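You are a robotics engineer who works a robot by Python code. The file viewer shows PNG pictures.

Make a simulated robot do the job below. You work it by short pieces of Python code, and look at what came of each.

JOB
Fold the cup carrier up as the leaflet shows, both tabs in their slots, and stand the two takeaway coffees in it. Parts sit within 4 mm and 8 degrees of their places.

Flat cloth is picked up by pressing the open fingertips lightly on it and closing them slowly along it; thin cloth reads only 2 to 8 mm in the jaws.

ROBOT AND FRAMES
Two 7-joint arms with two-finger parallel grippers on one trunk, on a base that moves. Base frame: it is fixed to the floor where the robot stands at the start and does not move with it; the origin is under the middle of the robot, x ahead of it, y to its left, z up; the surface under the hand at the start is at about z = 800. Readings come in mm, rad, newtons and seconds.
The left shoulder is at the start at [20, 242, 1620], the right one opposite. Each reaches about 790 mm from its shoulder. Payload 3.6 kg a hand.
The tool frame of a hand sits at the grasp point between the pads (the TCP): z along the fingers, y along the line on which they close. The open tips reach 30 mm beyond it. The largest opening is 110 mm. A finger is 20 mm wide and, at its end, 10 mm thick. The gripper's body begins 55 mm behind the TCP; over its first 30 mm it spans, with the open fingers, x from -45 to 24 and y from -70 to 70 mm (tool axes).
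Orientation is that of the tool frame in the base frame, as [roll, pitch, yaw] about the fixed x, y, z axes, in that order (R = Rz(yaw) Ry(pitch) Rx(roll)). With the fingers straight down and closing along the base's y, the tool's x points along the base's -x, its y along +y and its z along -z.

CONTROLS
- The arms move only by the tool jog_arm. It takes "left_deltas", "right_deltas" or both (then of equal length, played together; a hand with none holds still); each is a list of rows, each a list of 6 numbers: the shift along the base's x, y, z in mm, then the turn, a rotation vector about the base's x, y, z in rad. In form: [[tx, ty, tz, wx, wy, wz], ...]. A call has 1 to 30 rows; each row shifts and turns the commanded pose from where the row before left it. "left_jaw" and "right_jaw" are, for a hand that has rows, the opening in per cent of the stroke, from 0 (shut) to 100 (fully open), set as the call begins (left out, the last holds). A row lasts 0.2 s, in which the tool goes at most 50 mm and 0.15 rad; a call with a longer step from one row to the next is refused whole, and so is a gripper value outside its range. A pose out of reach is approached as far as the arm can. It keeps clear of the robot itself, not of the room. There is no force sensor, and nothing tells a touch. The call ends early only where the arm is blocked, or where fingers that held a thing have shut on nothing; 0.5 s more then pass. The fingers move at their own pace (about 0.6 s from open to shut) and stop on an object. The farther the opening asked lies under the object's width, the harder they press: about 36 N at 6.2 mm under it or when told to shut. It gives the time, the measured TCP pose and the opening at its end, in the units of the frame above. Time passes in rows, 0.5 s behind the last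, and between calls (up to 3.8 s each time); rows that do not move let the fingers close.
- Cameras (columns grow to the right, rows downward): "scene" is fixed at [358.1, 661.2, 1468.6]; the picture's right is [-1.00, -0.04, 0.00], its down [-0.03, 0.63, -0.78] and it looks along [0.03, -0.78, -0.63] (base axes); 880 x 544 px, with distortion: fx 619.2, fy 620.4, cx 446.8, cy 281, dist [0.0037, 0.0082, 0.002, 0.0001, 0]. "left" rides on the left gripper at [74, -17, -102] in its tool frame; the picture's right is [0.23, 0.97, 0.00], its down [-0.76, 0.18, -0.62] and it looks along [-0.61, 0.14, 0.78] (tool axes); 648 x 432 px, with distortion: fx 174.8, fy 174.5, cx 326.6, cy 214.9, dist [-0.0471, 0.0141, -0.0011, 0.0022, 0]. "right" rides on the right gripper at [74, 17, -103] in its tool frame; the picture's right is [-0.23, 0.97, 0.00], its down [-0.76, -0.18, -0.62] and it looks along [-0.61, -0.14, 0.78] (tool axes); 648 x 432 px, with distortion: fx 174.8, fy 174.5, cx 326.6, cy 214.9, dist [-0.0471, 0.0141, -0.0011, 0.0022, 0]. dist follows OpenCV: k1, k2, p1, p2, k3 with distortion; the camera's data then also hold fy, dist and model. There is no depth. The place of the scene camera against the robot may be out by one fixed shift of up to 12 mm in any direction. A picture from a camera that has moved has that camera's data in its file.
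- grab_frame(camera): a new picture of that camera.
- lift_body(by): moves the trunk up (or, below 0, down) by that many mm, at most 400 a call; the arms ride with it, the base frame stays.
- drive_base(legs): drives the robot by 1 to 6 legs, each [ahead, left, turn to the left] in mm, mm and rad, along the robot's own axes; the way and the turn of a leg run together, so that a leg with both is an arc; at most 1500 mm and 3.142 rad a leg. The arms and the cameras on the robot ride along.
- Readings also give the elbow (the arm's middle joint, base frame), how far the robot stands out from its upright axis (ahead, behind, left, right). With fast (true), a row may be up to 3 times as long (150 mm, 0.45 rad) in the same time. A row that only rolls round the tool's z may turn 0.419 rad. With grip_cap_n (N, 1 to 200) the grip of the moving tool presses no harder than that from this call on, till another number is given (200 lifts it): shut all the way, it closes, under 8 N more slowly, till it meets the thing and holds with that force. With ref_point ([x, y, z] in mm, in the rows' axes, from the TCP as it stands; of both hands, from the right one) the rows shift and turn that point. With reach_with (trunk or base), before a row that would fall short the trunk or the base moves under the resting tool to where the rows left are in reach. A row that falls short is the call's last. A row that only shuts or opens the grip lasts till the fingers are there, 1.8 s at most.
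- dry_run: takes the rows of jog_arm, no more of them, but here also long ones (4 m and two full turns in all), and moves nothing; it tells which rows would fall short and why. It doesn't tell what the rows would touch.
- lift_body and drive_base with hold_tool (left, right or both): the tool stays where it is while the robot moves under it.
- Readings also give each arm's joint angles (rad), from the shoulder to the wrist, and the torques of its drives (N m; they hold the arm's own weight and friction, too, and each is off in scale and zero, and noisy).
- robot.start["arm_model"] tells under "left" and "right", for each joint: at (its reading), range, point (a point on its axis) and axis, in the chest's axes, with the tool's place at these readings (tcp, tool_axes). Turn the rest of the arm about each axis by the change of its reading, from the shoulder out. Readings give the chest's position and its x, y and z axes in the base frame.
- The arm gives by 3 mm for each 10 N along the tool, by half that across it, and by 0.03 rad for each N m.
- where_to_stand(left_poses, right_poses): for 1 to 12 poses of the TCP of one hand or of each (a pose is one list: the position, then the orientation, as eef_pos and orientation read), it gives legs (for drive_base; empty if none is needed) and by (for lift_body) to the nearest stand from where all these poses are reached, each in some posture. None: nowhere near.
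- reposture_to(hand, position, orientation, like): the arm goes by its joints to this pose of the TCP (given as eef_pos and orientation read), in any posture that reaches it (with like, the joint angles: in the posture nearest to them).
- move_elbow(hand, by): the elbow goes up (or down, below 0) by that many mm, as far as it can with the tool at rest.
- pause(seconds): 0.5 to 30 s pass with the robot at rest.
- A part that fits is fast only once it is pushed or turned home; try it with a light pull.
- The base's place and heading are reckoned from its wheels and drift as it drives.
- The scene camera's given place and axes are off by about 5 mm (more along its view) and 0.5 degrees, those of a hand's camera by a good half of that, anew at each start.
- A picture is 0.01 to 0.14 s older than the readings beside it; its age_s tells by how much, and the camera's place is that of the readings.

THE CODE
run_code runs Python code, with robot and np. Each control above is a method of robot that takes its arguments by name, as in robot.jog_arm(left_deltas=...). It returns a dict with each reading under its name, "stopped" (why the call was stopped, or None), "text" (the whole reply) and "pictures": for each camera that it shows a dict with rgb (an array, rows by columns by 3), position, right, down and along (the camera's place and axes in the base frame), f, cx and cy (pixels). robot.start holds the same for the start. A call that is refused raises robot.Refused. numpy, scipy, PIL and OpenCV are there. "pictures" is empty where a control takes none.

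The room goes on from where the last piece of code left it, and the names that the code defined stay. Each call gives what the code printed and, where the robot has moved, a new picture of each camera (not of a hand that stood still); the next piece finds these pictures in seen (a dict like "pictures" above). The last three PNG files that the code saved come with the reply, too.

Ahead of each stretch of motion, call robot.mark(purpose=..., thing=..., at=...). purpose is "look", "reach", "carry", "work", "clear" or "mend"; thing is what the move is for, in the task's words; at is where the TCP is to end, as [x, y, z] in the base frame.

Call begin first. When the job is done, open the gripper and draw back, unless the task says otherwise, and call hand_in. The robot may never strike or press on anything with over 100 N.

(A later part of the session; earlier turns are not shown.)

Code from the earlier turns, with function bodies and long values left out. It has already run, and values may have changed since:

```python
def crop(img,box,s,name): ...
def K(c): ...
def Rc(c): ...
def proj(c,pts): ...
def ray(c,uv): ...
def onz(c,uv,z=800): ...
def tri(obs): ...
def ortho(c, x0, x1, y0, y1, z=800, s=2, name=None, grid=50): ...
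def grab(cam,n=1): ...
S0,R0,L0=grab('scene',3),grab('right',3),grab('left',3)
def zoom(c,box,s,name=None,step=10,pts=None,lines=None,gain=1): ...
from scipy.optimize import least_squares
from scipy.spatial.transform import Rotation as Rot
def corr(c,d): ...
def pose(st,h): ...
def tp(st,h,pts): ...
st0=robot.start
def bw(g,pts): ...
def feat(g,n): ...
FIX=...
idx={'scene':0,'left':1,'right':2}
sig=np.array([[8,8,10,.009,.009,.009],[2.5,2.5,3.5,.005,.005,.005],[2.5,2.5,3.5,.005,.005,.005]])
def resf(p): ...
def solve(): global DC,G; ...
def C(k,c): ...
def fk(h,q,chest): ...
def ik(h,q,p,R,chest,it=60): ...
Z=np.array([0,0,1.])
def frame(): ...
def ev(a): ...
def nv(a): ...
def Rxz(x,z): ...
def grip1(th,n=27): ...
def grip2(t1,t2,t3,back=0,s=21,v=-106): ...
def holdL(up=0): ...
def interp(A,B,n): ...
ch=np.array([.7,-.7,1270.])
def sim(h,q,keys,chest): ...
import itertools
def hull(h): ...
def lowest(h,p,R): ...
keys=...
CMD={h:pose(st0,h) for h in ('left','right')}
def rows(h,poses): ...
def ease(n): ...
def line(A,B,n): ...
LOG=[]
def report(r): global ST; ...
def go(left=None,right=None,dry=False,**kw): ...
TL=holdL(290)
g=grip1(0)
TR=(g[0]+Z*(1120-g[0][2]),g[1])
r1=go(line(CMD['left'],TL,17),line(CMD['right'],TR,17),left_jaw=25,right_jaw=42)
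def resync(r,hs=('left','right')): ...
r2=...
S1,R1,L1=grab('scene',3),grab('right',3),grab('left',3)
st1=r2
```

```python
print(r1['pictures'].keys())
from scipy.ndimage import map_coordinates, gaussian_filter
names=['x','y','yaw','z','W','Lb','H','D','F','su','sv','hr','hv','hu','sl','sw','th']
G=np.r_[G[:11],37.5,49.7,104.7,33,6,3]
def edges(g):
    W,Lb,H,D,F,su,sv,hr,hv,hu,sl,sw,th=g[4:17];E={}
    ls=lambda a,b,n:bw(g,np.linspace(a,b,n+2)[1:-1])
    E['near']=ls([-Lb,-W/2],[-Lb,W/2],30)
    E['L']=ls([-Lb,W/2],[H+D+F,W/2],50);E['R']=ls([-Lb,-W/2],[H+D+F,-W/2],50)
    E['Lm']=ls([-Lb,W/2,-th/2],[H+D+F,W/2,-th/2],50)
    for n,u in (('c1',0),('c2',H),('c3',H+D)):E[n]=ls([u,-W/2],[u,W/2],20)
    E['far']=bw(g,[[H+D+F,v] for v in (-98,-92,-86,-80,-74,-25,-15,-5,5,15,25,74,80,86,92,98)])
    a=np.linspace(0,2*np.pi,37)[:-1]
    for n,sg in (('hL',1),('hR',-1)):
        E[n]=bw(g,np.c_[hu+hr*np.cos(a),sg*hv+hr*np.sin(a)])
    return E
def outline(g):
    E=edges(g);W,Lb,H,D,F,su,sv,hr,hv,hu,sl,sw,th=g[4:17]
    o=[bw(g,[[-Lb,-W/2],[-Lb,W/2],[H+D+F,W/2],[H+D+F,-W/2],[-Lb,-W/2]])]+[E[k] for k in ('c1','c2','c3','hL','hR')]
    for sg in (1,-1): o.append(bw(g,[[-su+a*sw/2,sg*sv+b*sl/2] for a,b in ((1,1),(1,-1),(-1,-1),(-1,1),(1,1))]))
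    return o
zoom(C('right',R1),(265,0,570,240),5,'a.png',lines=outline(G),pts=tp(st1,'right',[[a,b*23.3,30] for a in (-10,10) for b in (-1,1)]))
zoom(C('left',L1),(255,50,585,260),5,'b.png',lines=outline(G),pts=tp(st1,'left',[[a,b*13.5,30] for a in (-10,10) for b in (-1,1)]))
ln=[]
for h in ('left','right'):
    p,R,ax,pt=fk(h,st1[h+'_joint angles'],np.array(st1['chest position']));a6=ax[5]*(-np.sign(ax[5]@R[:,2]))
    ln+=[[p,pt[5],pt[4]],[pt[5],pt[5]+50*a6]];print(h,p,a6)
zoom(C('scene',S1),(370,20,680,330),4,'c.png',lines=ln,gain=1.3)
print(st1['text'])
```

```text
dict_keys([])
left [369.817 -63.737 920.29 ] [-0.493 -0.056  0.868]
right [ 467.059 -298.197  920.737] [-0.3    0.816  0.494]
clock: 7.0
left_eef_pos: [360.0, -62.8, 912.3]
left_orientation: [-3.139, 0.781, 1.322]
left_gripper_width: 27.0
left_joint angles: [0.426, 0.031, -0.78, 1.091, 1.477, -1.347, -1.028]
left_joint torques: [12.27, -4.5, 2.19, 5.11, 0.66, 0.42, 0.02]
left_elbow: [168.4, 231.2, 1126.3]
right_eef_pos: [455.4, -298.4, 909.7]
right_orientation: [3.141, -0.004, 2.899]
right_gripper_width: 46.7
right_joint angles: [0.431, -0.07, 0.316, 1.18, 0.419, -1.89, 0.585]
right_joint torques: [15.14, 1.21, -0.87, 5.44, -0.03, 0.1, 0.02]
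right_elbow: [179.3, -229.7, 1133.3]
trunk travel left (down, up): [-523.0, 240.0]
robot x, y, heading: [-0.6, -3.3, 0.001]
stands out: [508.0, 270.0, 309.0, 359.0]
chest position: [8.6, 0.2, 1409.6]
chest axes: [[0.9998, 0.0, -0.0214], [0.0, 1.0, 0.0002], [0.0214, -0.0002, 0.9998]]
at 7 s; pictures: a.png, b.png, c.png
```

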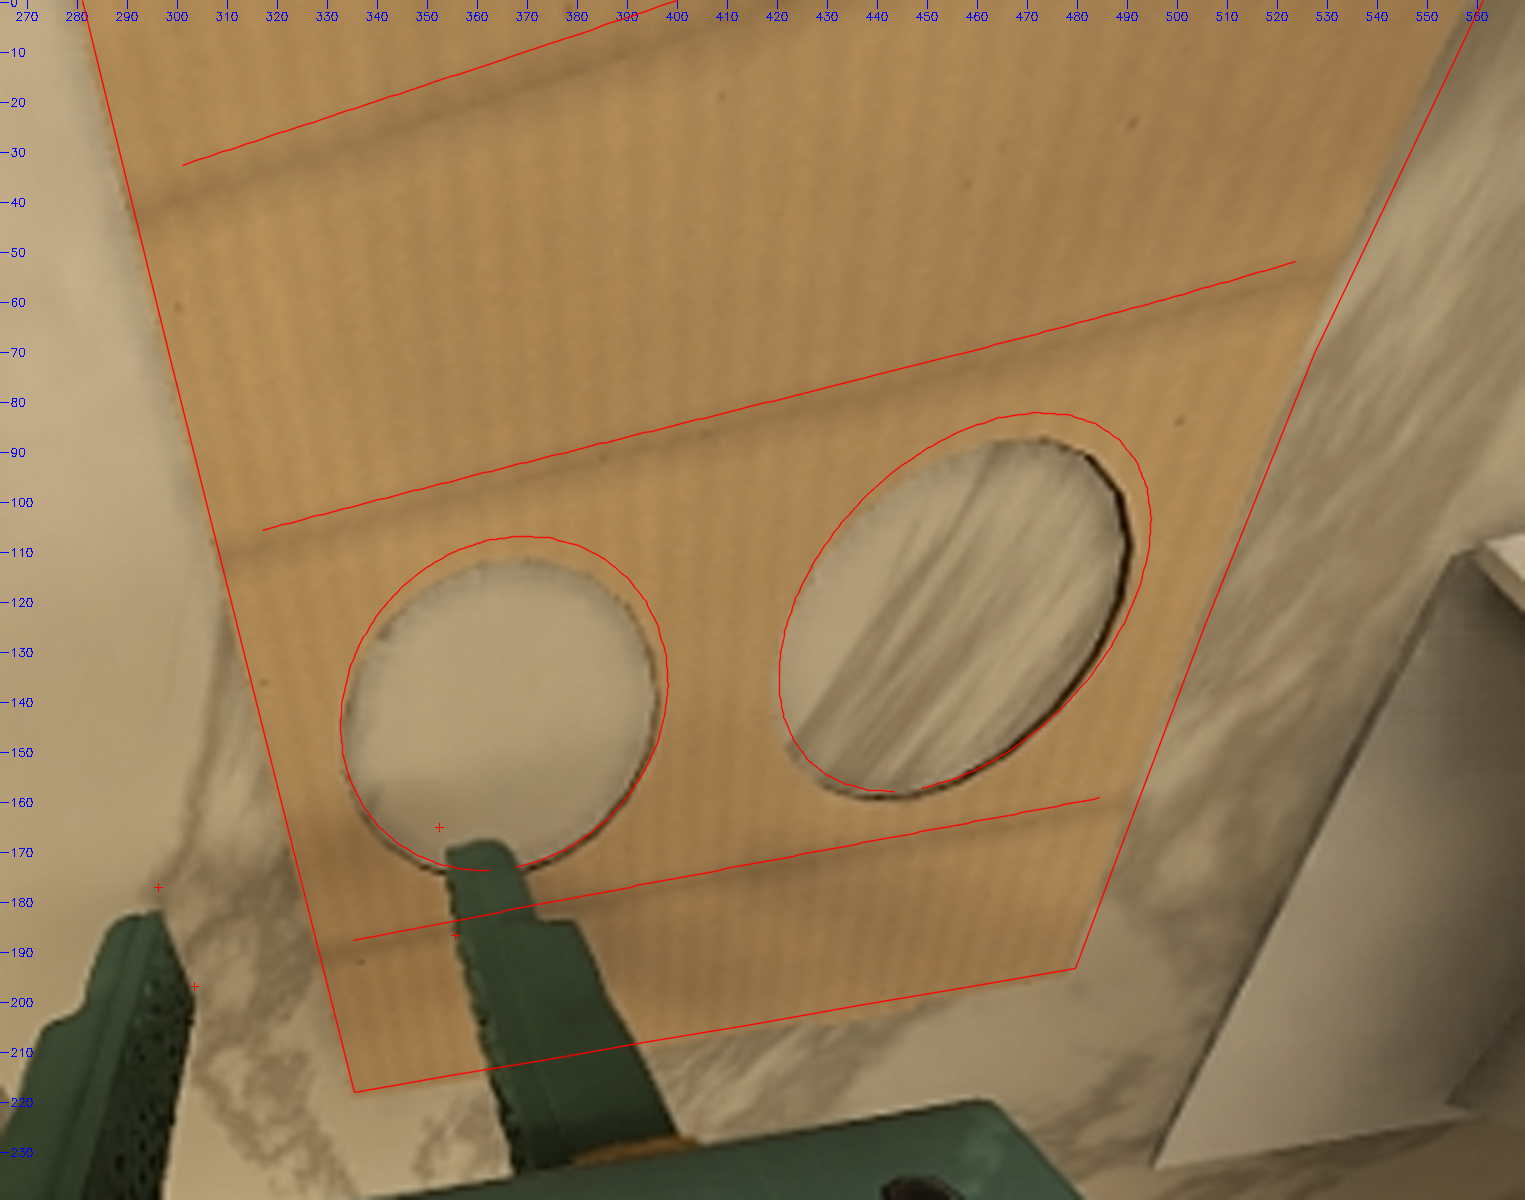

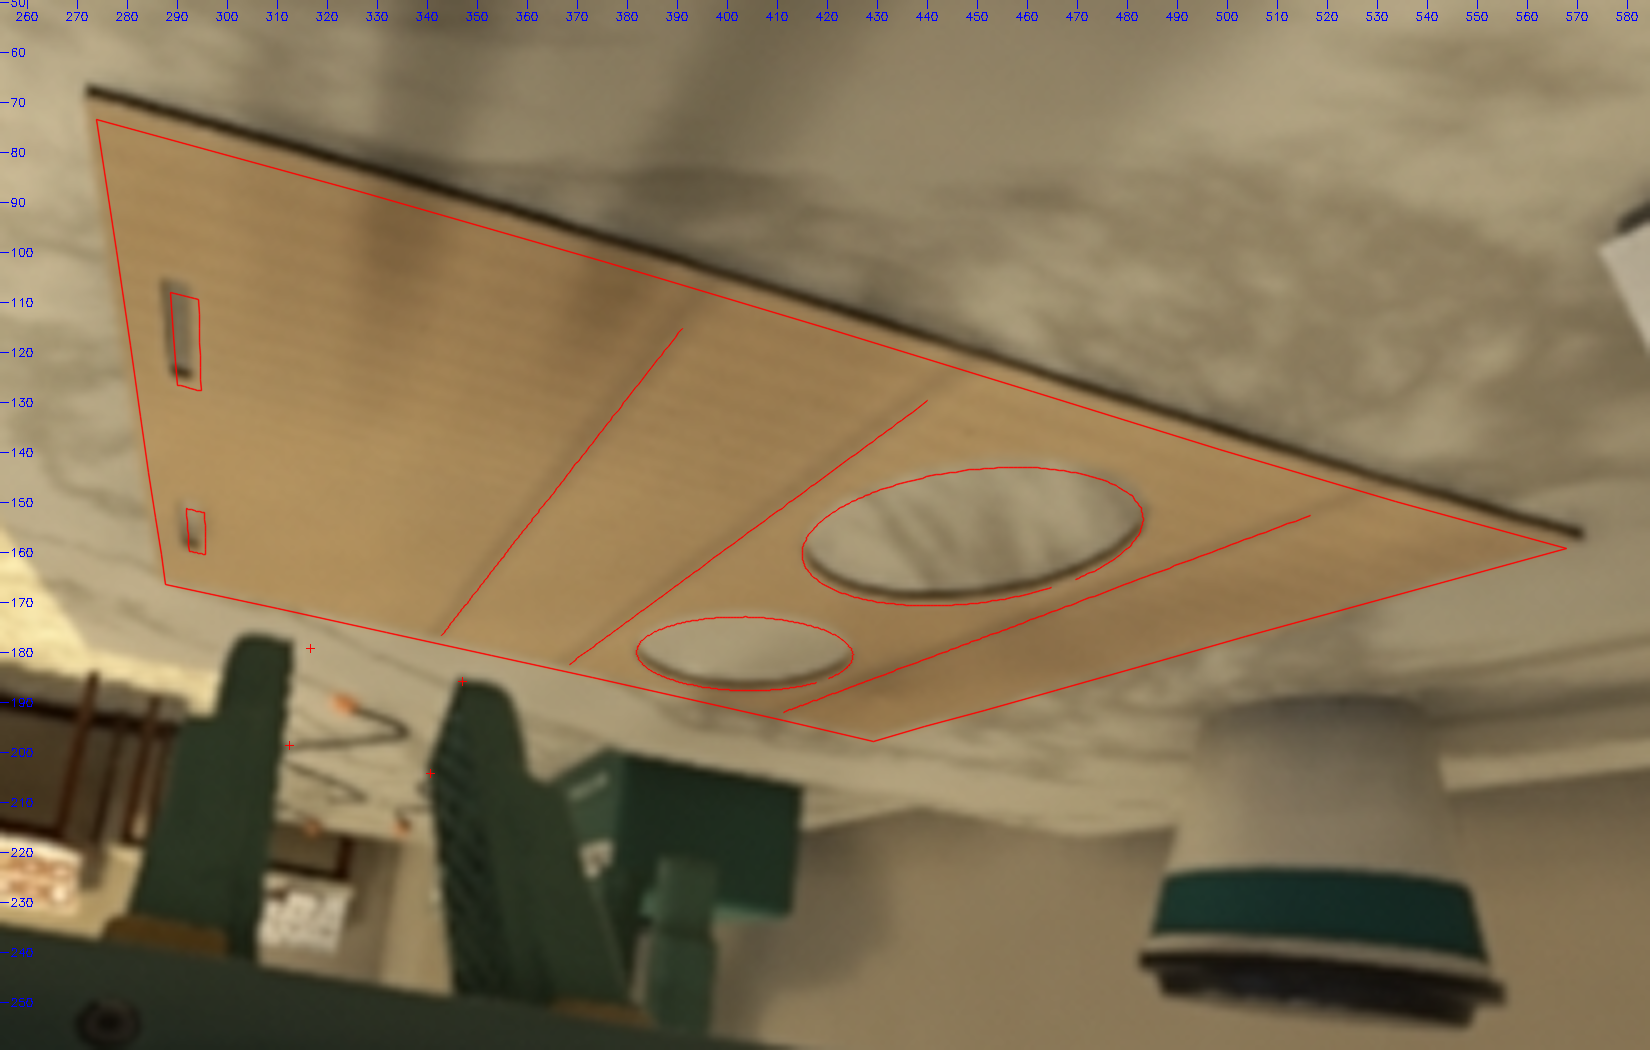

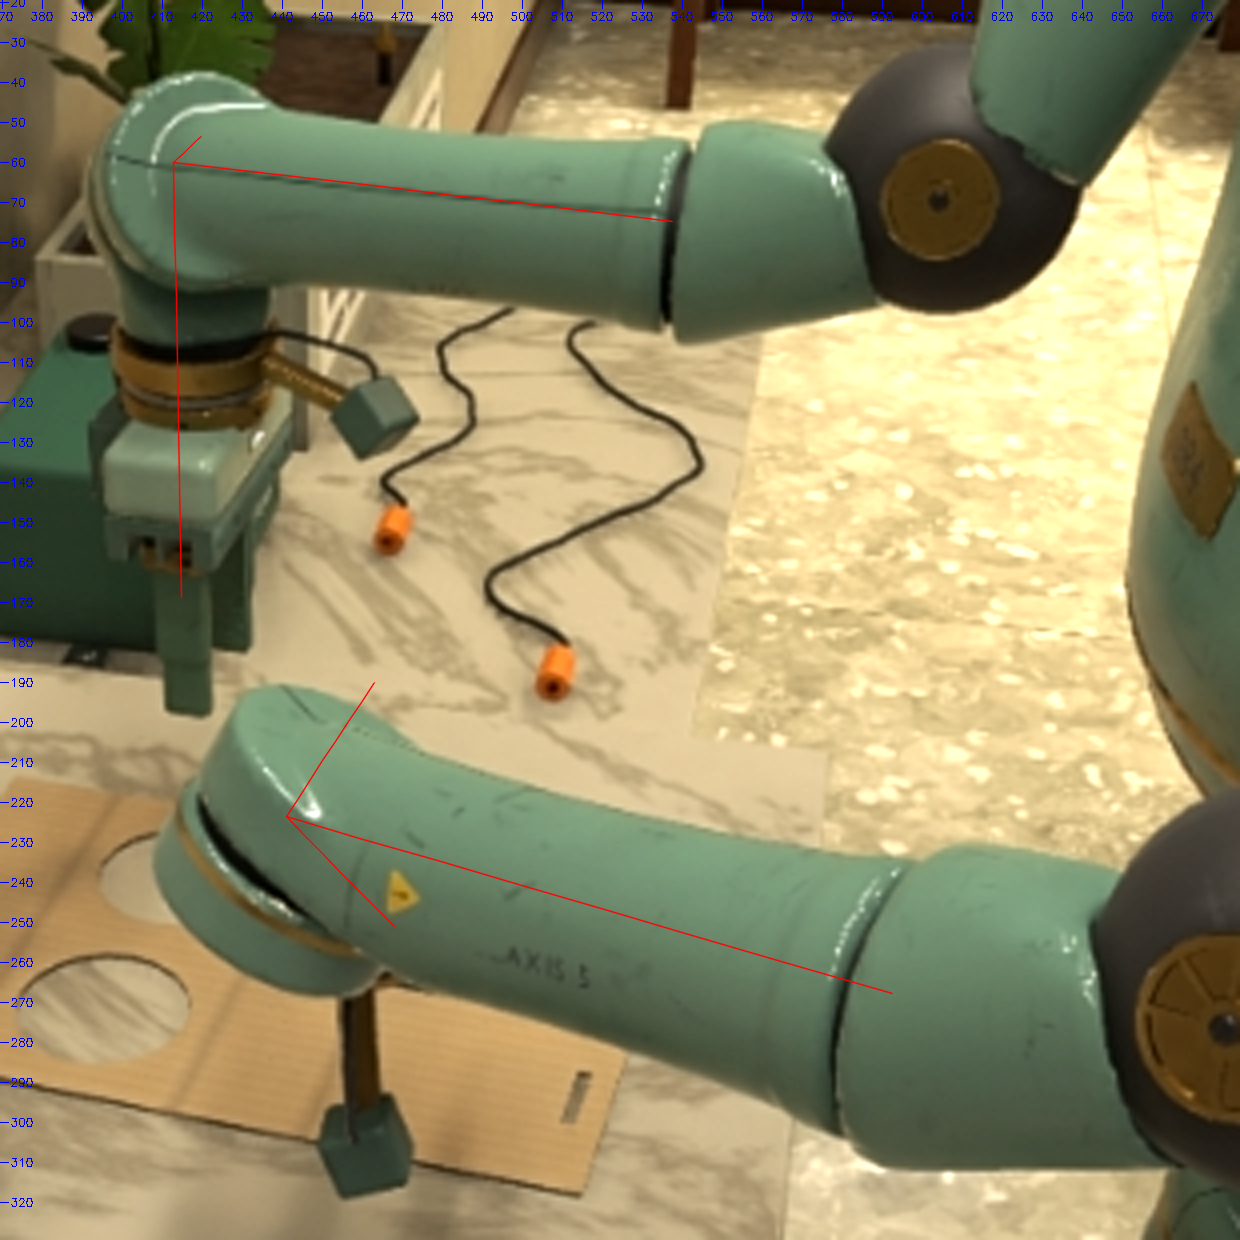

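```python
def samples(g):
    # local points (u,v), outward normal, kind
    W,Lb,H,D,F,su,sv,hr,hv,hu,sl,sw,th=g[4:17];P_=[];N_=[];K_=[]
    def add(p,n,k):
        p=np.array(p,float);P_.append(p);N_.append(np.broadcast_to(np.array(n,float),p.shape));K_.extend([k]*len(p))
    ls=lambda a,b,n:np.linspace(a,b,n+2)[1:-1]
    add(ls([-Lb,-W/2],[-Lb,W/2],30),[-1,0],0)
    add(ls([-Lb,W/2],[H+D+F,W/2],50),[0,1],0);add(ls([-Lb,-W/2],[H+D+F,-W/2],50),[0,-1],0)
    for u in (0,H,H+D):add(ls([u,-W/2],[u,W/2],20),[1,0],1)
    add([[H+D+F,v] for v in (-98,-92,-86,-80,-74,-25,-15,-5,5,15,25,74,80,86,92,98)],[1,0],0)
    a=np.linspace(0,2*np.pi,37)[:-1]
    for sg in (1,-1): add(np.c_[hu+hr*np.cos(a),sg*hv+hr*np.sin(a)],-np.c_[np.cos(a),np.sin(a)],0)
    return np.vstack(P_),np.vstack(N_),np.array(K_)
def detect(c,g,rng=4):
    p,n,k=samples(g);X=bw(g,p);uv=proj(c,X)
    t=proj(c,bw(g,p+np.c_[-n[:,1],n[:,0]]*.5))-uv;t/=np.linalg.norm(t,axis=1)[:,None]+1e-9
    m=np.c_[-t[:,1],t[:,0]];o=proj(c,bw(g,p+n))-uv;sc=(o*m).sum(1);m*=np.sign(sc)[:,None];sc=abs(sc)
    app=((proj(c,X-Z*g[16])-uv)*m).sum(1)
    im=c['rgb'].astype(float);lum=im.mean(2);chroma=(im[...,0]-im[...,2])/(im.sum(2)+1)
    out=[];ss=np.arange(-rng-3,rng+3.01,.1);Hh,Ww=lum.shape
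    from scipy.ndimage import gaussian_filter1d as gf
    for i in range(len(p)):
        if not(8<uv[i,0]<Ww-8 and 8<uv[i,1]<Hh-8):continue
        q=uv[i]+ss[:,None,None]*m[i]+np.array([-1.5,-.75,0,.75,1.5])[None,:,None]*t[i]
        L_=map_coordinates(lum,[q[...,1],q[...,0]],order=1).mean(1);Cc=map_coordinates(chroma,[q[...,1],q[...,0]],order=1).mean(1)
        if Cc[5]<.15 or L_[-5]<70:continue
        ok=abs(ss)<=rng;dz=0
        if k[i]==1:f=gf(L_,max(8,15*sc[i]),order=0,mode='nearest');f=-f
        elif app[i]>.7:f=-gf(L_,7,mode='nearest');dz=-.5
        elif app[i]<.15:f=-gf(Cc,8,order=1,mode='nearest')
        else:continue
        j=np.argmax(np.where(ok,f,-1e9))
        if abs(ss[j])>rng-.2:continue
        out.append((i,dz,*(uv[i]+ss[j]*m[i]),*m[i],k[i]))
    return np.array(out)
VIEWS=[('scene',S0),('right',R0),('left',L0),('right',R1),('left',L1)]
FIX=FIX[:4]+[('scene',S1,tp(st1,'right',[0,32.3,30])[0],(416.5,198.2),.7),
('right',R1,tp(st1,'right',[0,-23.35,30])[0],(300.3,190.5),1.),('left',L1,tp(st1,'left',[0,13.5,30])[0],(343.6,194.5),1.)]
def fit(iters=3):
    global G,DC,DV
    nvw=len(VIEWS);DV=np.zeros((nvw,6));sv_=np.array([.4,.4,.4,.002,.002,.002])
    for it in range(iters):
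        D_=[detect(corr(c,DC[idx[k]]+DV[j]),G,7 if (it==0 and j>2) else 3) for j,(k,c) in enumerate(VIEWS)]
        gp=G.copy()
        def f(x):
            g=x[:17];d=x[17:35].reshape(3,6);dv=x[35:].reshape(nvw,6)
            r=[(d/sig).ravel(),(dv/sv_).ravel(),(g[[9,10,14,15,16]]-gp[[9,10,14,15,16]])]
            p,_,_=samples(g);e=[]
            for j,(k,c) in enumerate(VIEWS):
                o=D_[j];X=bw(g,np.c_[p[o[:,0].astype(int)],o[:,1]*g[16]])
                q=((proj(corr(c,d[idx[k]]+dv[j]),X)-o[:,2:4])*o[:,4:6]).sum(1)/(1+o[:,6]);e.append(q)
                r.append(np.sign(q)*np.sqrt(np.log1p((q/.5)**2))*.6)
            f.e=e
            for k,c,X,uv,s_ in FIX: r.append((proj(corr(c,d[idx[k]]),X)[0]-uv)/s_)
            return np.concatenate(r)
        so=least_squares(f,np.r_[G,DC.ravel(),DV.ravel()],x_scale='jac',max_nfev=40)
        G=so.x[:17];DC=so.x[17:35].reshape(3,6);DV=so.x[35:].reshape(nvw,6)
    sd=np.sqrt(np.diag(np.linalg.inv(so.jac.T@so.jac)));f(so.x)
    print({n:(round(a,3),round(b,3)) for n,a,b in zip(names,G.tolist(),sd.tolist())});print(DC);print(DV)
    print([(len(e),round(float(np.median(abs(e))),2)) for e in f.e],so.fun[-2*len(FIX):].round(1))
fit(4)
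zoom(corr(R1,DC[2]+DV[3]),(265,0,570,240),5,'a.png',lines=outline(G),pts=tp(st1,'right',[[a,b*23.3,30] for a in (-10,10) for b in (-1,1)]))
zoom(corr(L1,DC[1]+DV[4]),(255,50,585,260),5,'b.png',lines=outline(G),pts=tp(st1,'left',[[a,b*13.5,30] for a in (-10,10) for b in (-1,1)]))
```

```text
{'x': (379.42, 0.598), 'y': (-181.267, 0.665), 'yaw': (-0.25, 0.002), 'z': (800.996, 0.946), 'W': (210.363, 0.557), 'Lb': (113.686, 0.401), 'H': (54.82, 0.417), 'D': (100.627, 0.565), 'F': (53.28, 0.544), 'su': (98.717, 1.0), 'sv': (49.798, 1.0), 'hr': (36.607, 0.18), 'hv': (49.672, 0.208), 'hu': (105.175, 0.426), 'sl': (33.0, 1.0), 'sw': (6.0, 1.0), 'th': (1.279, 0.63)}
[[-5.446  3.998 13.786  0.008  0.005 -0.002]
 [ 0.065 -1.935 -2.361 -0.007  0.     0.003]
 [ 0.935  0.625  1.701  0.007 -0.001 -0.001]]
[[-0.025  0.055  0.018  0.001  0.001 -0.   ]
 [ 0.001  0.191  0.033  0.002 -0.     0.   ]
 [ 0.023  0.019 -0.159 -0.001  0.     0.001]
 [-0.054 -0.312 -0.208 -0.002  0.     0.   ]
 [ 0.283 -0.087  0.099 -0.    -0.002 -0.   ]]
[(175, 0.1), (244, 0.1), (164, 0.1), (165, 0.19), (243, 0.11)] [ 0.2 -0.3 -0.4 -0.2 -1.   1.8  1.4  0.8  0.4  0.5  0.1 -1.9 -1.7  0.1]
at 7 s; pictures: a.png, b.png
```

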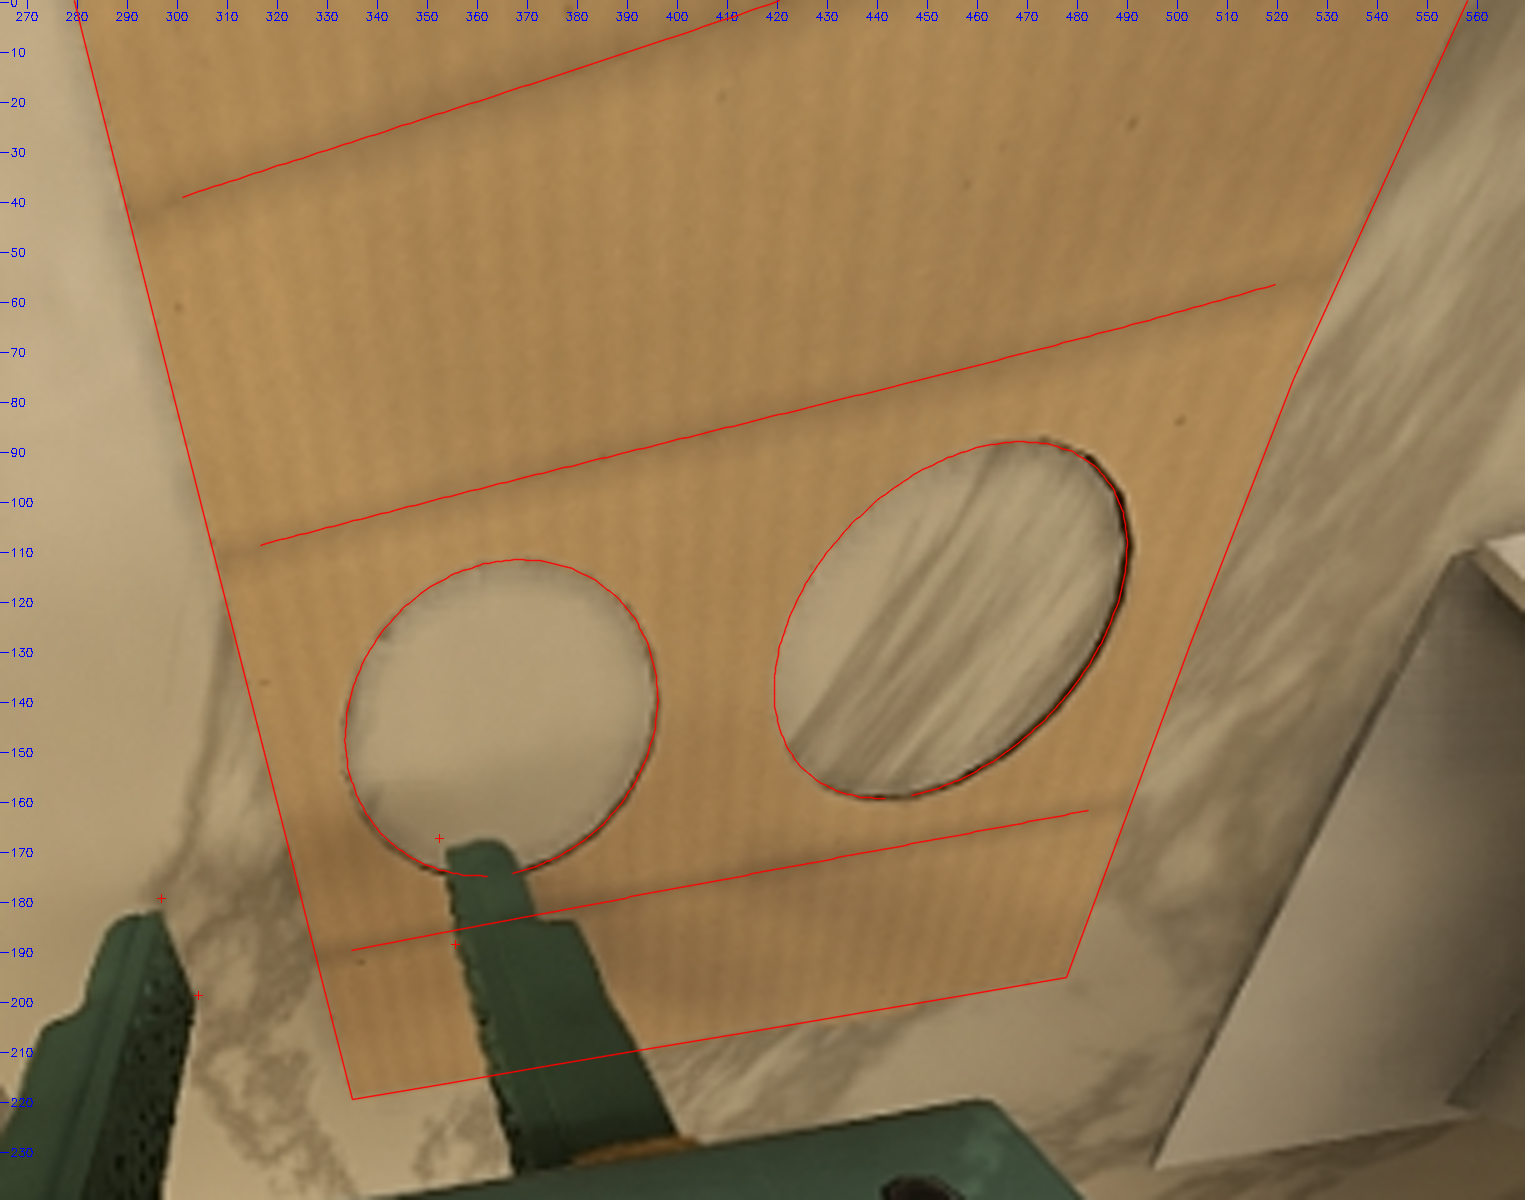

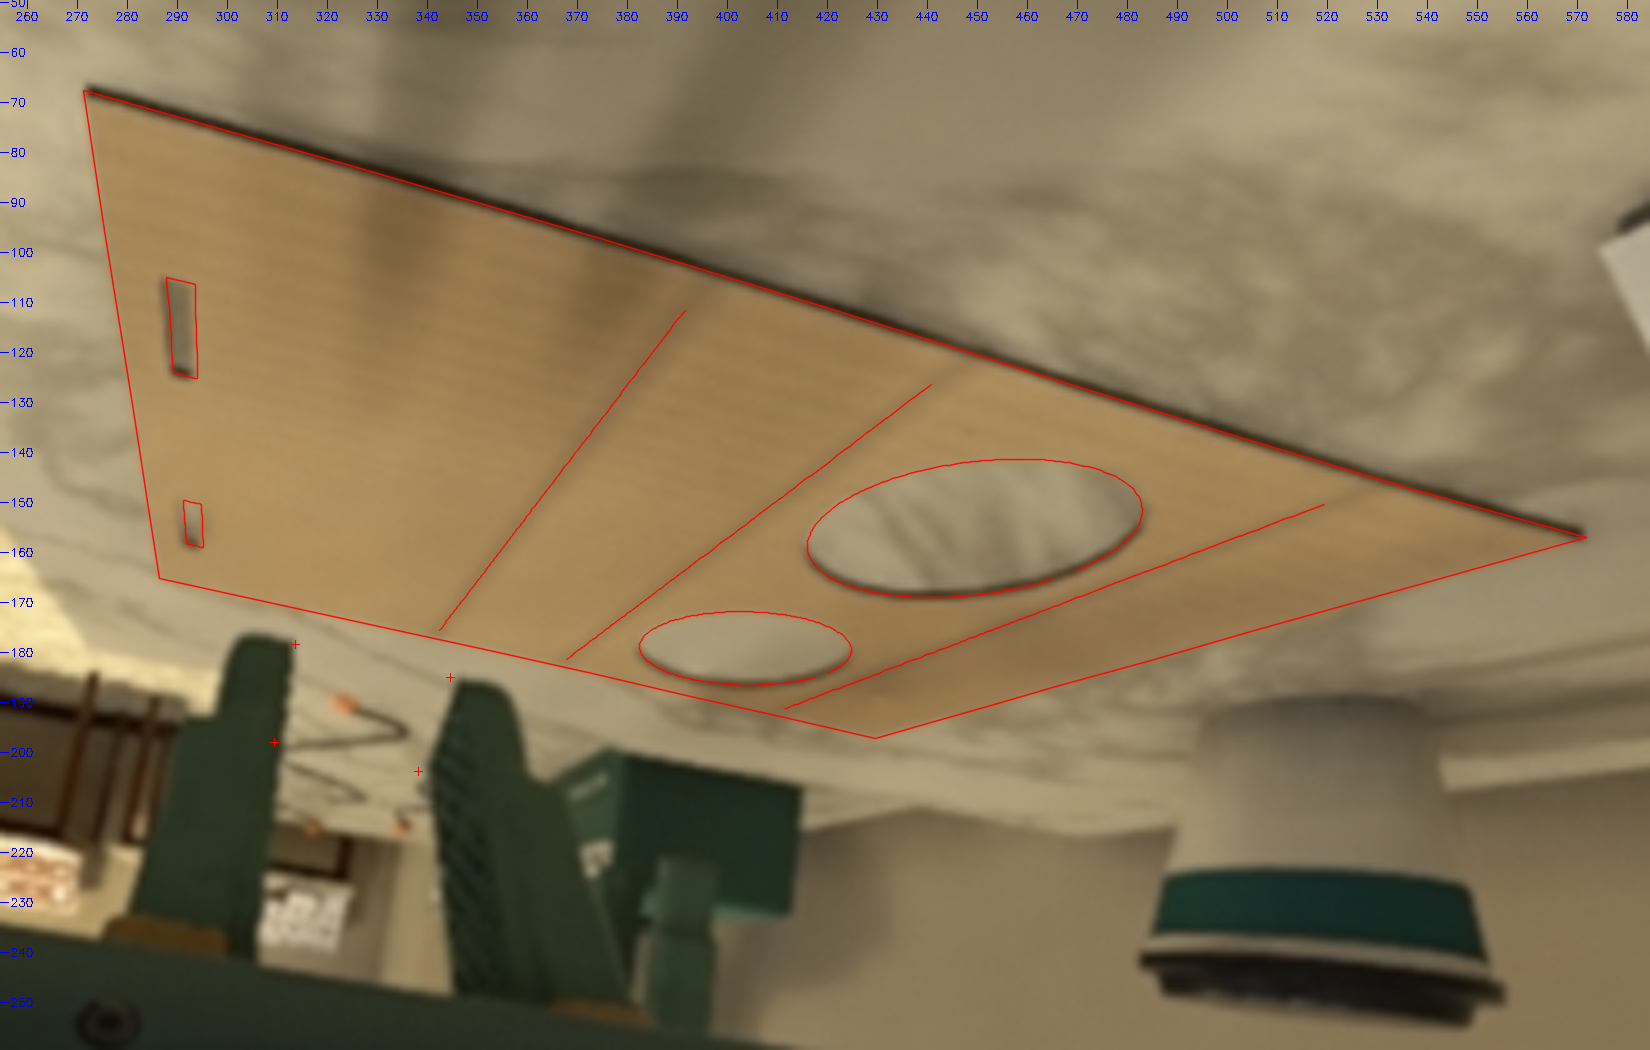

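```python
G[3]=802.;G[4:9]=[209.5,113.3,55,100,53];G[9]=99.8;G[11]=37;G[13]=105;G[16]=3
O,U,V=frame()
def grip1(th,n=27):
    return O+105*ev(th)+n*nv(th)-95*V,Rxz(-ev(th),-nv(th))
robot.mark(purpose='reach',thing='cup carrier',at=grip1(0)[0].round().tolist())
r=robot.lift_body(by=-140,hold_tool='both');report(r);resync(r);print(r['chest axes'])
if r['stopped'] is None:
    r=go(line(CMD['left'],holdL(-4),8),line(CMD['right'],grip1(0,26.7),8))
    print(CMD['left'][0],CMD['right'][0])
```

```text
t 8.9 stopped None chest [19.8, -0.7, 1320.0] base [-0.6, -3.3, 0.001]
left [359.5 -62.8 912.4] err [-0.5  0.   0.1] [0. 0. 0.] w 27.0 q [ 0.46  0.14 -0.82  1.5   1.52 -1.53 -0.64] tq [11.55, -3.79, 3.01, 5.16, 0.64, 0.62, 0.0]
right [ 455.7 -298.6  910. ] err [ 0.3 -0.2  0.3] [-0.001 -0.004 -0.   ] w 46.7 q [ 0.49 -0.22  0.45  1.52  0.47 -2.31  0.65] tq [14.45, 0.05, -1.88, 5.14, -0.06, 0.08, 0.0]
[[0.9985, 0.0, -0.0542], [0.0, 1.0, 0.0001], [0.0542, -0.0001, 0.9985]]
t 10.8 stopped None chest [18.0, 0.1, 1321.7] base [-0.6, -3.3, 0.001]
left [361.1 -67.1 829.7] err [ 0.4 -2.2  3.4] [-0.015 -0.004 -0.002] w 27.0 q [ 0.43  0.05 -0.79  1.16  1.48 -1.34 -1.  ] tq [8.06, -0.78, 0.7, 1.43, -1.15, -0.44, -0.05]
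right [ 457.  -299.4  829.6] err [-0.6 -0.1  0.9] [ 0.001 -0.    -0.003] w 46.7 q [ 0.43 -0.1   0.35  1.26  0.42 -1.95  0.59] tq [12.62, -0.12, -0.5, 4.84, 0.1, 0.17, -0.05]
[360.669 -64.853 826.284] [ 457.619 -299.313  828.7  ]
at 11 s; pictures: scene, right, left
```

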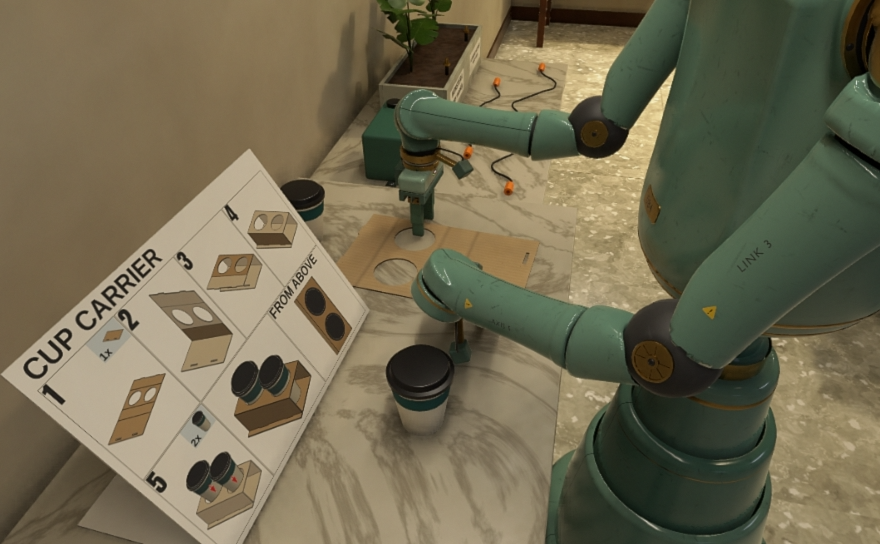

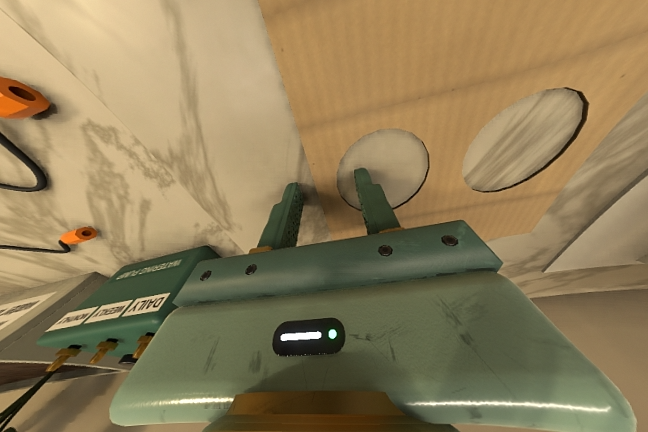

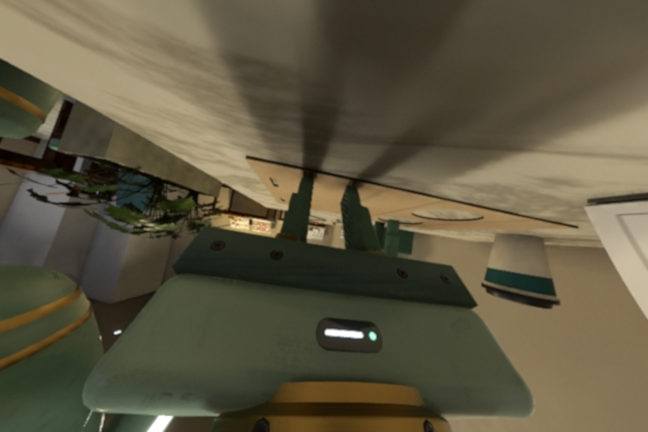

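```python
print(LOG[-2]['text'][:300]);print(LOG[-2]['text'][-600:]);print(ST['text'][-400:])
S2,R2,L2=grab('scene',2),grab('right',3),grab('left',3);st2=ST
_fk=fk
def fk(h,q,chest):
    p,R,ax,pt=_fk(h,q,np.zeros(3));c,A=chest
    return c+A@p,A@R,ax@A.T,pt@A.T+c
def chest(st,dz=0): return np.array(st['chest position'])+dz*Z,np.array(st['chest axes']).T
print(fk('right',ST['right_joint angles'],chest(ST))[0],fk('left',ST['left_joint angles'],chest(ST))[0])
keys=[('g1 %d'%t,grip1(t)) for t in (0,35,76)]+[('g2 pre',grip2(70,0,0,35))]+[('g2 %d %d %d'%t,grip2(*t)) for t in [(70,0,0),(90,0,0),(110,0,0),(90,45,0),(90,72,0),(90,75,45),(90,83,70),(90,90,90),(105,70,110),(70,105,65)]]
sim('right',ST['right_joint angles'],keys,chest(ST))
go(right=[k for n,k in keys],dry=True)
zoom(C('right',R2),(255,90,455,260),7,'a.png',lines=outline(G))
zoom(C('left',L2),(230,130,430,260),7,'b.png',lines=outline(G),gain=1.5)
```

```text
clock: 8.9
left_eef_pos: [359.5, -62.8, 912.4]
left_orientation: [-3.139, 0.781, 1.322]
left_gripper_width: 27.0
left_joint angles: [0.461, 0.141, -0.815, 1.497, 1.517, -1.527, -0.644]
left_joint torques: [11.55, -3.79, 3.01, 5.16, 0.64, 0.62, 0.0]
left_elbow: [181.2, 264.2, 1042.8]
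right_eef_pos: [
2, 1042.8]
right_eef_pos: [455.7, -298.6, 910.0]
right_orientation: [3.141, 0.0, 2.899]
right_gripper_width: 46.7
right_joint angles: [0.49, -0.218, 0.45, 1.525, 0.466, -2.311, 0.648]
right_joint torques: [14.45, 0.05, -1.88, 5.14, -0.06, 0.08, 0.0]
right_elbow: [194.3, -185.1, 1053.2]
right hand out of reach, approached as far as the arm can: row 1
trunk travel left (down, up): [-434.0, 329.0]
robot x, y, heading: [-0.6, -3.3, 0.001]
stands out: [509.0, 270.0, 336.0, 359.0]
chest position: [19.8, -0.7, 1320.0]
chest axes: [[0.9985, 0.0, -0.0542], [0.0, 1.0, 0.0001], [0.0542, -0.0001, 0.9985]]
, -219.9, 1039.0]
left joints allow a turn about the tool's z of: [1.92, -4.014]
right joints allow a turn about the tool's z of: [0.873, -4.189]
trunk travel left (down, up): [-434.0, 329.0]
robot x, y, heading: [-0.6, -3.3, 0.001]
stands out: [508.0, 270.0, 313.0, 360.0]
chest position: [18.0, 0.1, 1321.7]
chest axes: [[0.9986, -0.0001, -0.0529], [0.0001, 1.0, -0.0003], [0.0529, 0.0003, 0.9986]]
[ 455.703 -299.338  830.055] [358.875 -66.744 830.59 ]
g1 0           [ 0.44 -0.09  0.34  1.25  0.42 -1.94  0.59] 0.0 elb [ 180. -222. 1042.] wr [ 458. -299. 1019.] a6 [-0.29  0.82  0.5 ] low 884
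g1 35          [-0.05 -0.09  0.14  1.89  0.27 -1.38  0.48] 0.0 elb [  35. -218. 1009.] wr [ 319. -264. 1040.] a6 [-0.4   0.9   0.18] low 916
g1 76          [-0.48 -0.26  0.15  1.93 -0.57 -0.04  0.45] 0.0 elb [ -92. -167. 1046.] wr [ 176. -227.  956.] a6 [-0.37  0.9  -0.24] low 844
g2 pre         [ 0.34  0.68 -0.64  0.73 -0.85  2.06  0.54] 0.0 elb [ 131. -425. 1085.] wr [ 332. -494.  888.] a6 [-0.95 -0.06 -0.31] low 831
g2 70 0 0      [ 0.3   0.69 -0.6   0.9  -0.77  1.86  0.66] 0.0 elb [ 123. -426. 1083.] wr [ 344. -463.  900.] a6 [-0.91 -0.04 -0.41] low 843
g2 90 0 0      [ 0.14  0.75 -0.55  1.12 -0.83  1.89  0.3 ] 0.0 elb [  83. -444. 1086.] wr [ 310. -455.  907.] a6 [-0.89 -0.15 -0.42] low 845
g2 110 0 0     [ 0.02  0.78 -0.52  1.23 -0.96  1.96 -0.12] 0.0 elb [  55. -451. 1089.] wr [ 275. -446.  900.] a6 [-0.88 -0.3  -0.38] low 830
g2 90 45 0     [ 0.05  0.77 -0.56  1.18 -1.16  2.06 -0.61] 0.0 elb [  61. -447. 1086.] wr [ 275. -446.  892.] a6 [-0.83 -0.46 -0.31] low 823
g2 90 72 0     [ 0.06  0.74 -0.6   1.11 -1.33  2.05 -1.13] 0.0 elb [  62. -440. 1080.] wr [ 264. -443.  872.] a6 [-0.79 -0.58 -0.19] low 819
g2 90 75 45    [-0.07  0.79 -0.45  1.32 -1.41  1.69 -1.61] 0.0 elb [  35. -455. 1092.] wr [ 258. -441.  908.] a6 [-0.73 -0.63 -0.28] low 821
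g2 90 83 70    [-0.2   0.76 -0.32  1.42 -1.43  1.43 -1.99] 0.0 elb [   6. -451. 1090.] wr [ 235. -436.  914.] a6 [-0.73 -0.6  -0.33] low 822
g2 90 90 90    [-0.29  0.69 -0.21  1.45 -1.43  1.27 -2.38] 0.0 elb [ -18. -436. 1082.] wr [ 213. -430.  907.] a6 [-0.78 -0.51 -0.37] low 817
g2 105 70 110  [-0.4   0.65 -0.12  1.54 -1.4   1.19 -2.61] 0.0 elb [ -47. -428. 1083.] wr [ 187. -423.  912.] a6 [-0.8  -0.44 -0.41] low 818
g2 70 105 65   [-0.1   0.75 -0.38  1.32 -1.44  1.49 -1.98] 0.0 elb [  28. -446. 1084.] wr [ 256. -441.  906.] a6 [-0.74 -0.6  -0.3 ] low 814
right hand would fall short: row 4, 5, 6, 7, 8, 9, 10, 11 (row 4: joint 7 at its end (1 is at the shoulder); short by 52.0 mm and 0.995 rad; another posture of the arm reaches the last pose; with reach_with the robot looks for a place from which the rows are in reach)
at 11 s; pictures: scene, a.png, b.png
```

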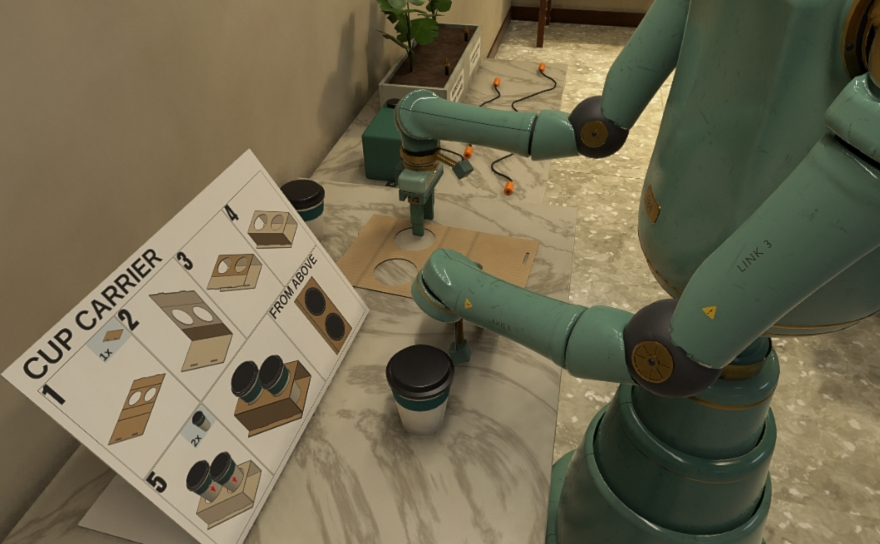

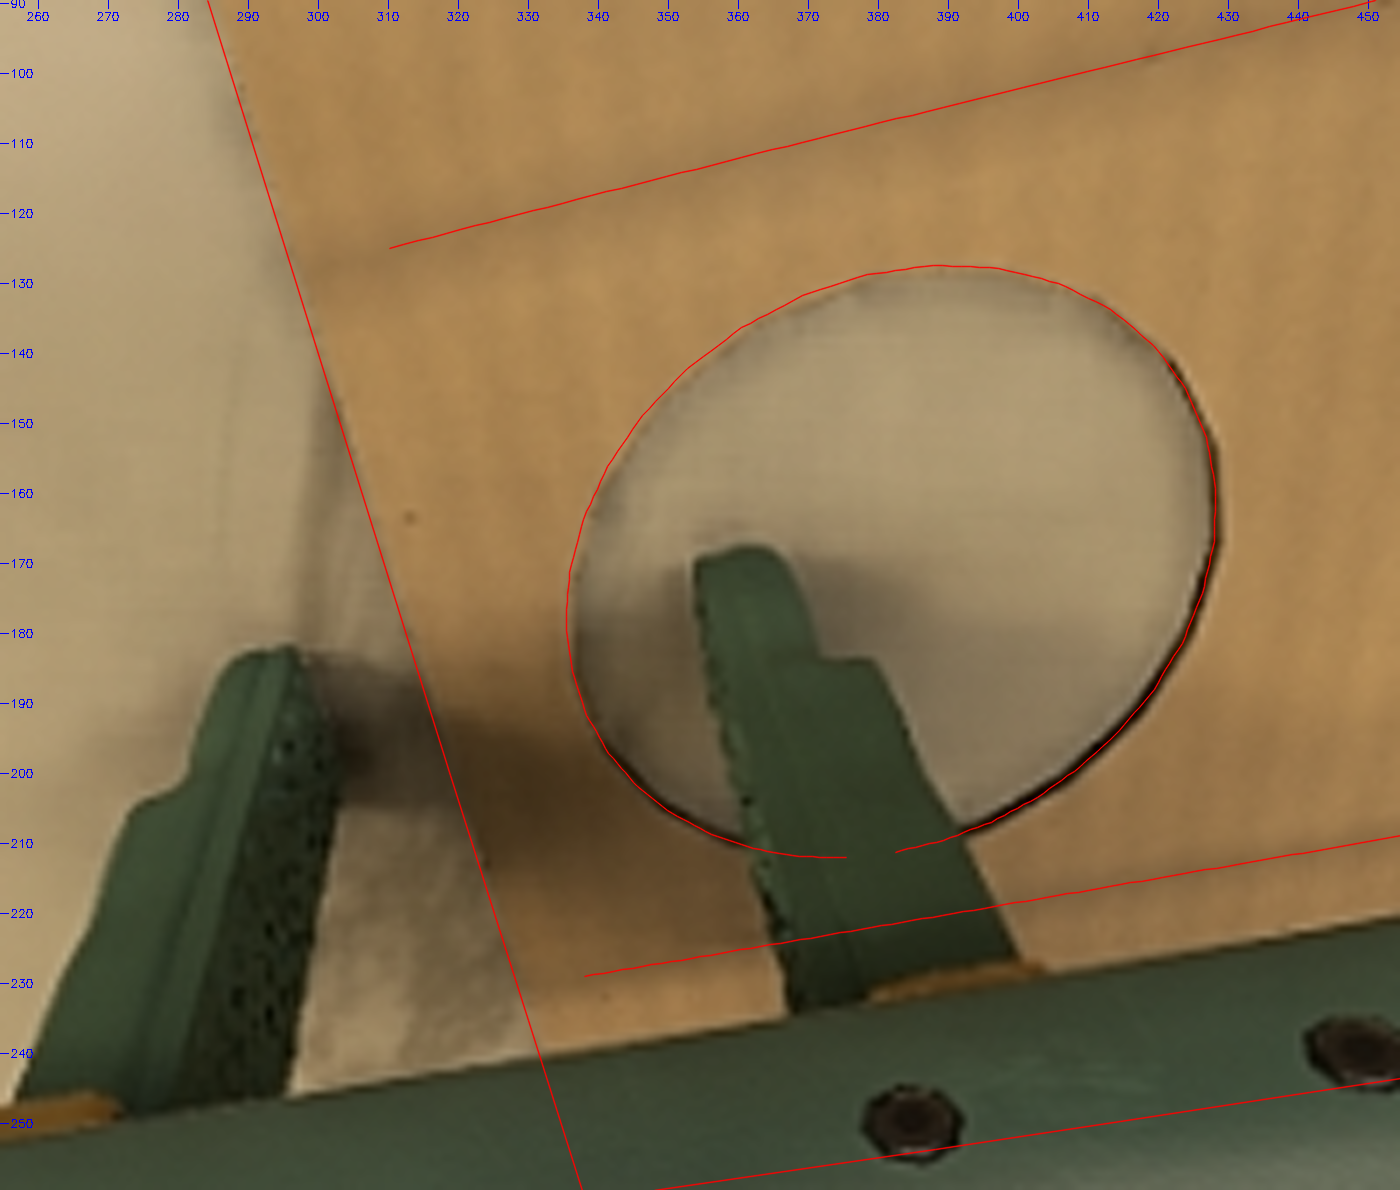

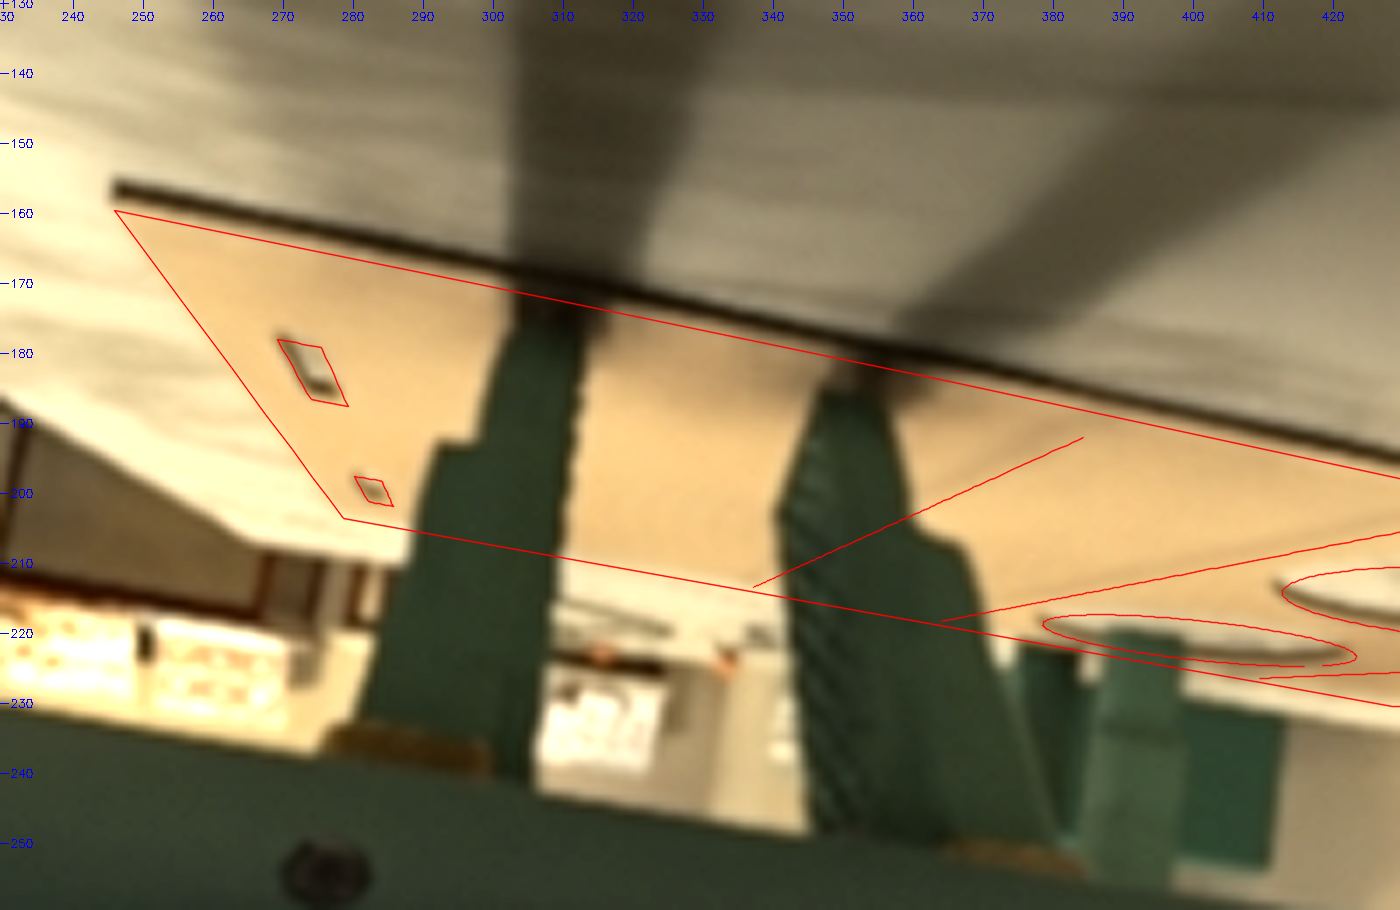

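```python
def grip1b(t1,t2,n=27.5):
    th=t1+t2
    return O+55*ev(t1)+50*ev(th)+n*nv(th)-95*V,Rxz(-ev(th),-nv(th))
path=[grip1b(74*t,5*t) for t in ease(20)]
d=go(right=path,dry=True)
if 'every row' in d['text']:
    robot.mark(purpose='work',thing='cup carrier: raise the back wall',at=path[-1][0].round().tolist())
    r=go(right=[CMD['right']],right_jaw=0,grip_cap_n=16)
    if 14<r['right_gripper_width']<23:
        r=go(right=path)
```

```text
every row is in reach
t 12.8 stopped None chest [18.4, 0.1, 1321.5] base [-0.6, -3.3, 0.001]
left [361.5 -67.4 829.7] err [ 0.8 -2.5  3.4] [-0.018 -0.004 -0.002] w 27.0 q [ 0.43  0.05 -0.79  1.16  1.48 -1.34 -1.  ] tq [7.66, -0.5, 0.53, 1.71, -1.16, -0.55, -0.03]
right [ 457.  -299.   829.6] err [-0.6  0.3  0.9] [ 0.001 -0.    -0.003] w 18.3 q [ 0.43 -0.1   0.35  1.27  0.42 -1.95  0.59] tq [11.51, 0.16, -0.52, 4.08, -0.04, 0.03, -0.03]
t 17.9 stopped None chest [19.0, -0.3, 1321.2] base [-0.6, -3.3, 0.001]
left [361.6 -67.2 829.9] err [ 0.9 -2.3  3.6] [-0.018 -0.003 -0.004] w 27.0 q [ 0.43  0.05 -0.79  1.16  1.48 -1.35 -1.  ] tq [7.02, -0.49, 0.68, 1.65, -1.2, -0.44, -0.04]
right [ 354.3 -272.6  910.2] err [0.6 0.1 1. ] [ 0.004  0.001 -0.004] w 18.3 q [-0.49  0.09 -0.12  1.9  -1.48 -0.46  1.82] tq [0.95, -0.23, -0.94, 6.11, -0.16, 0.62, 0.19]
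at 18 s; pictures: scene, right
```

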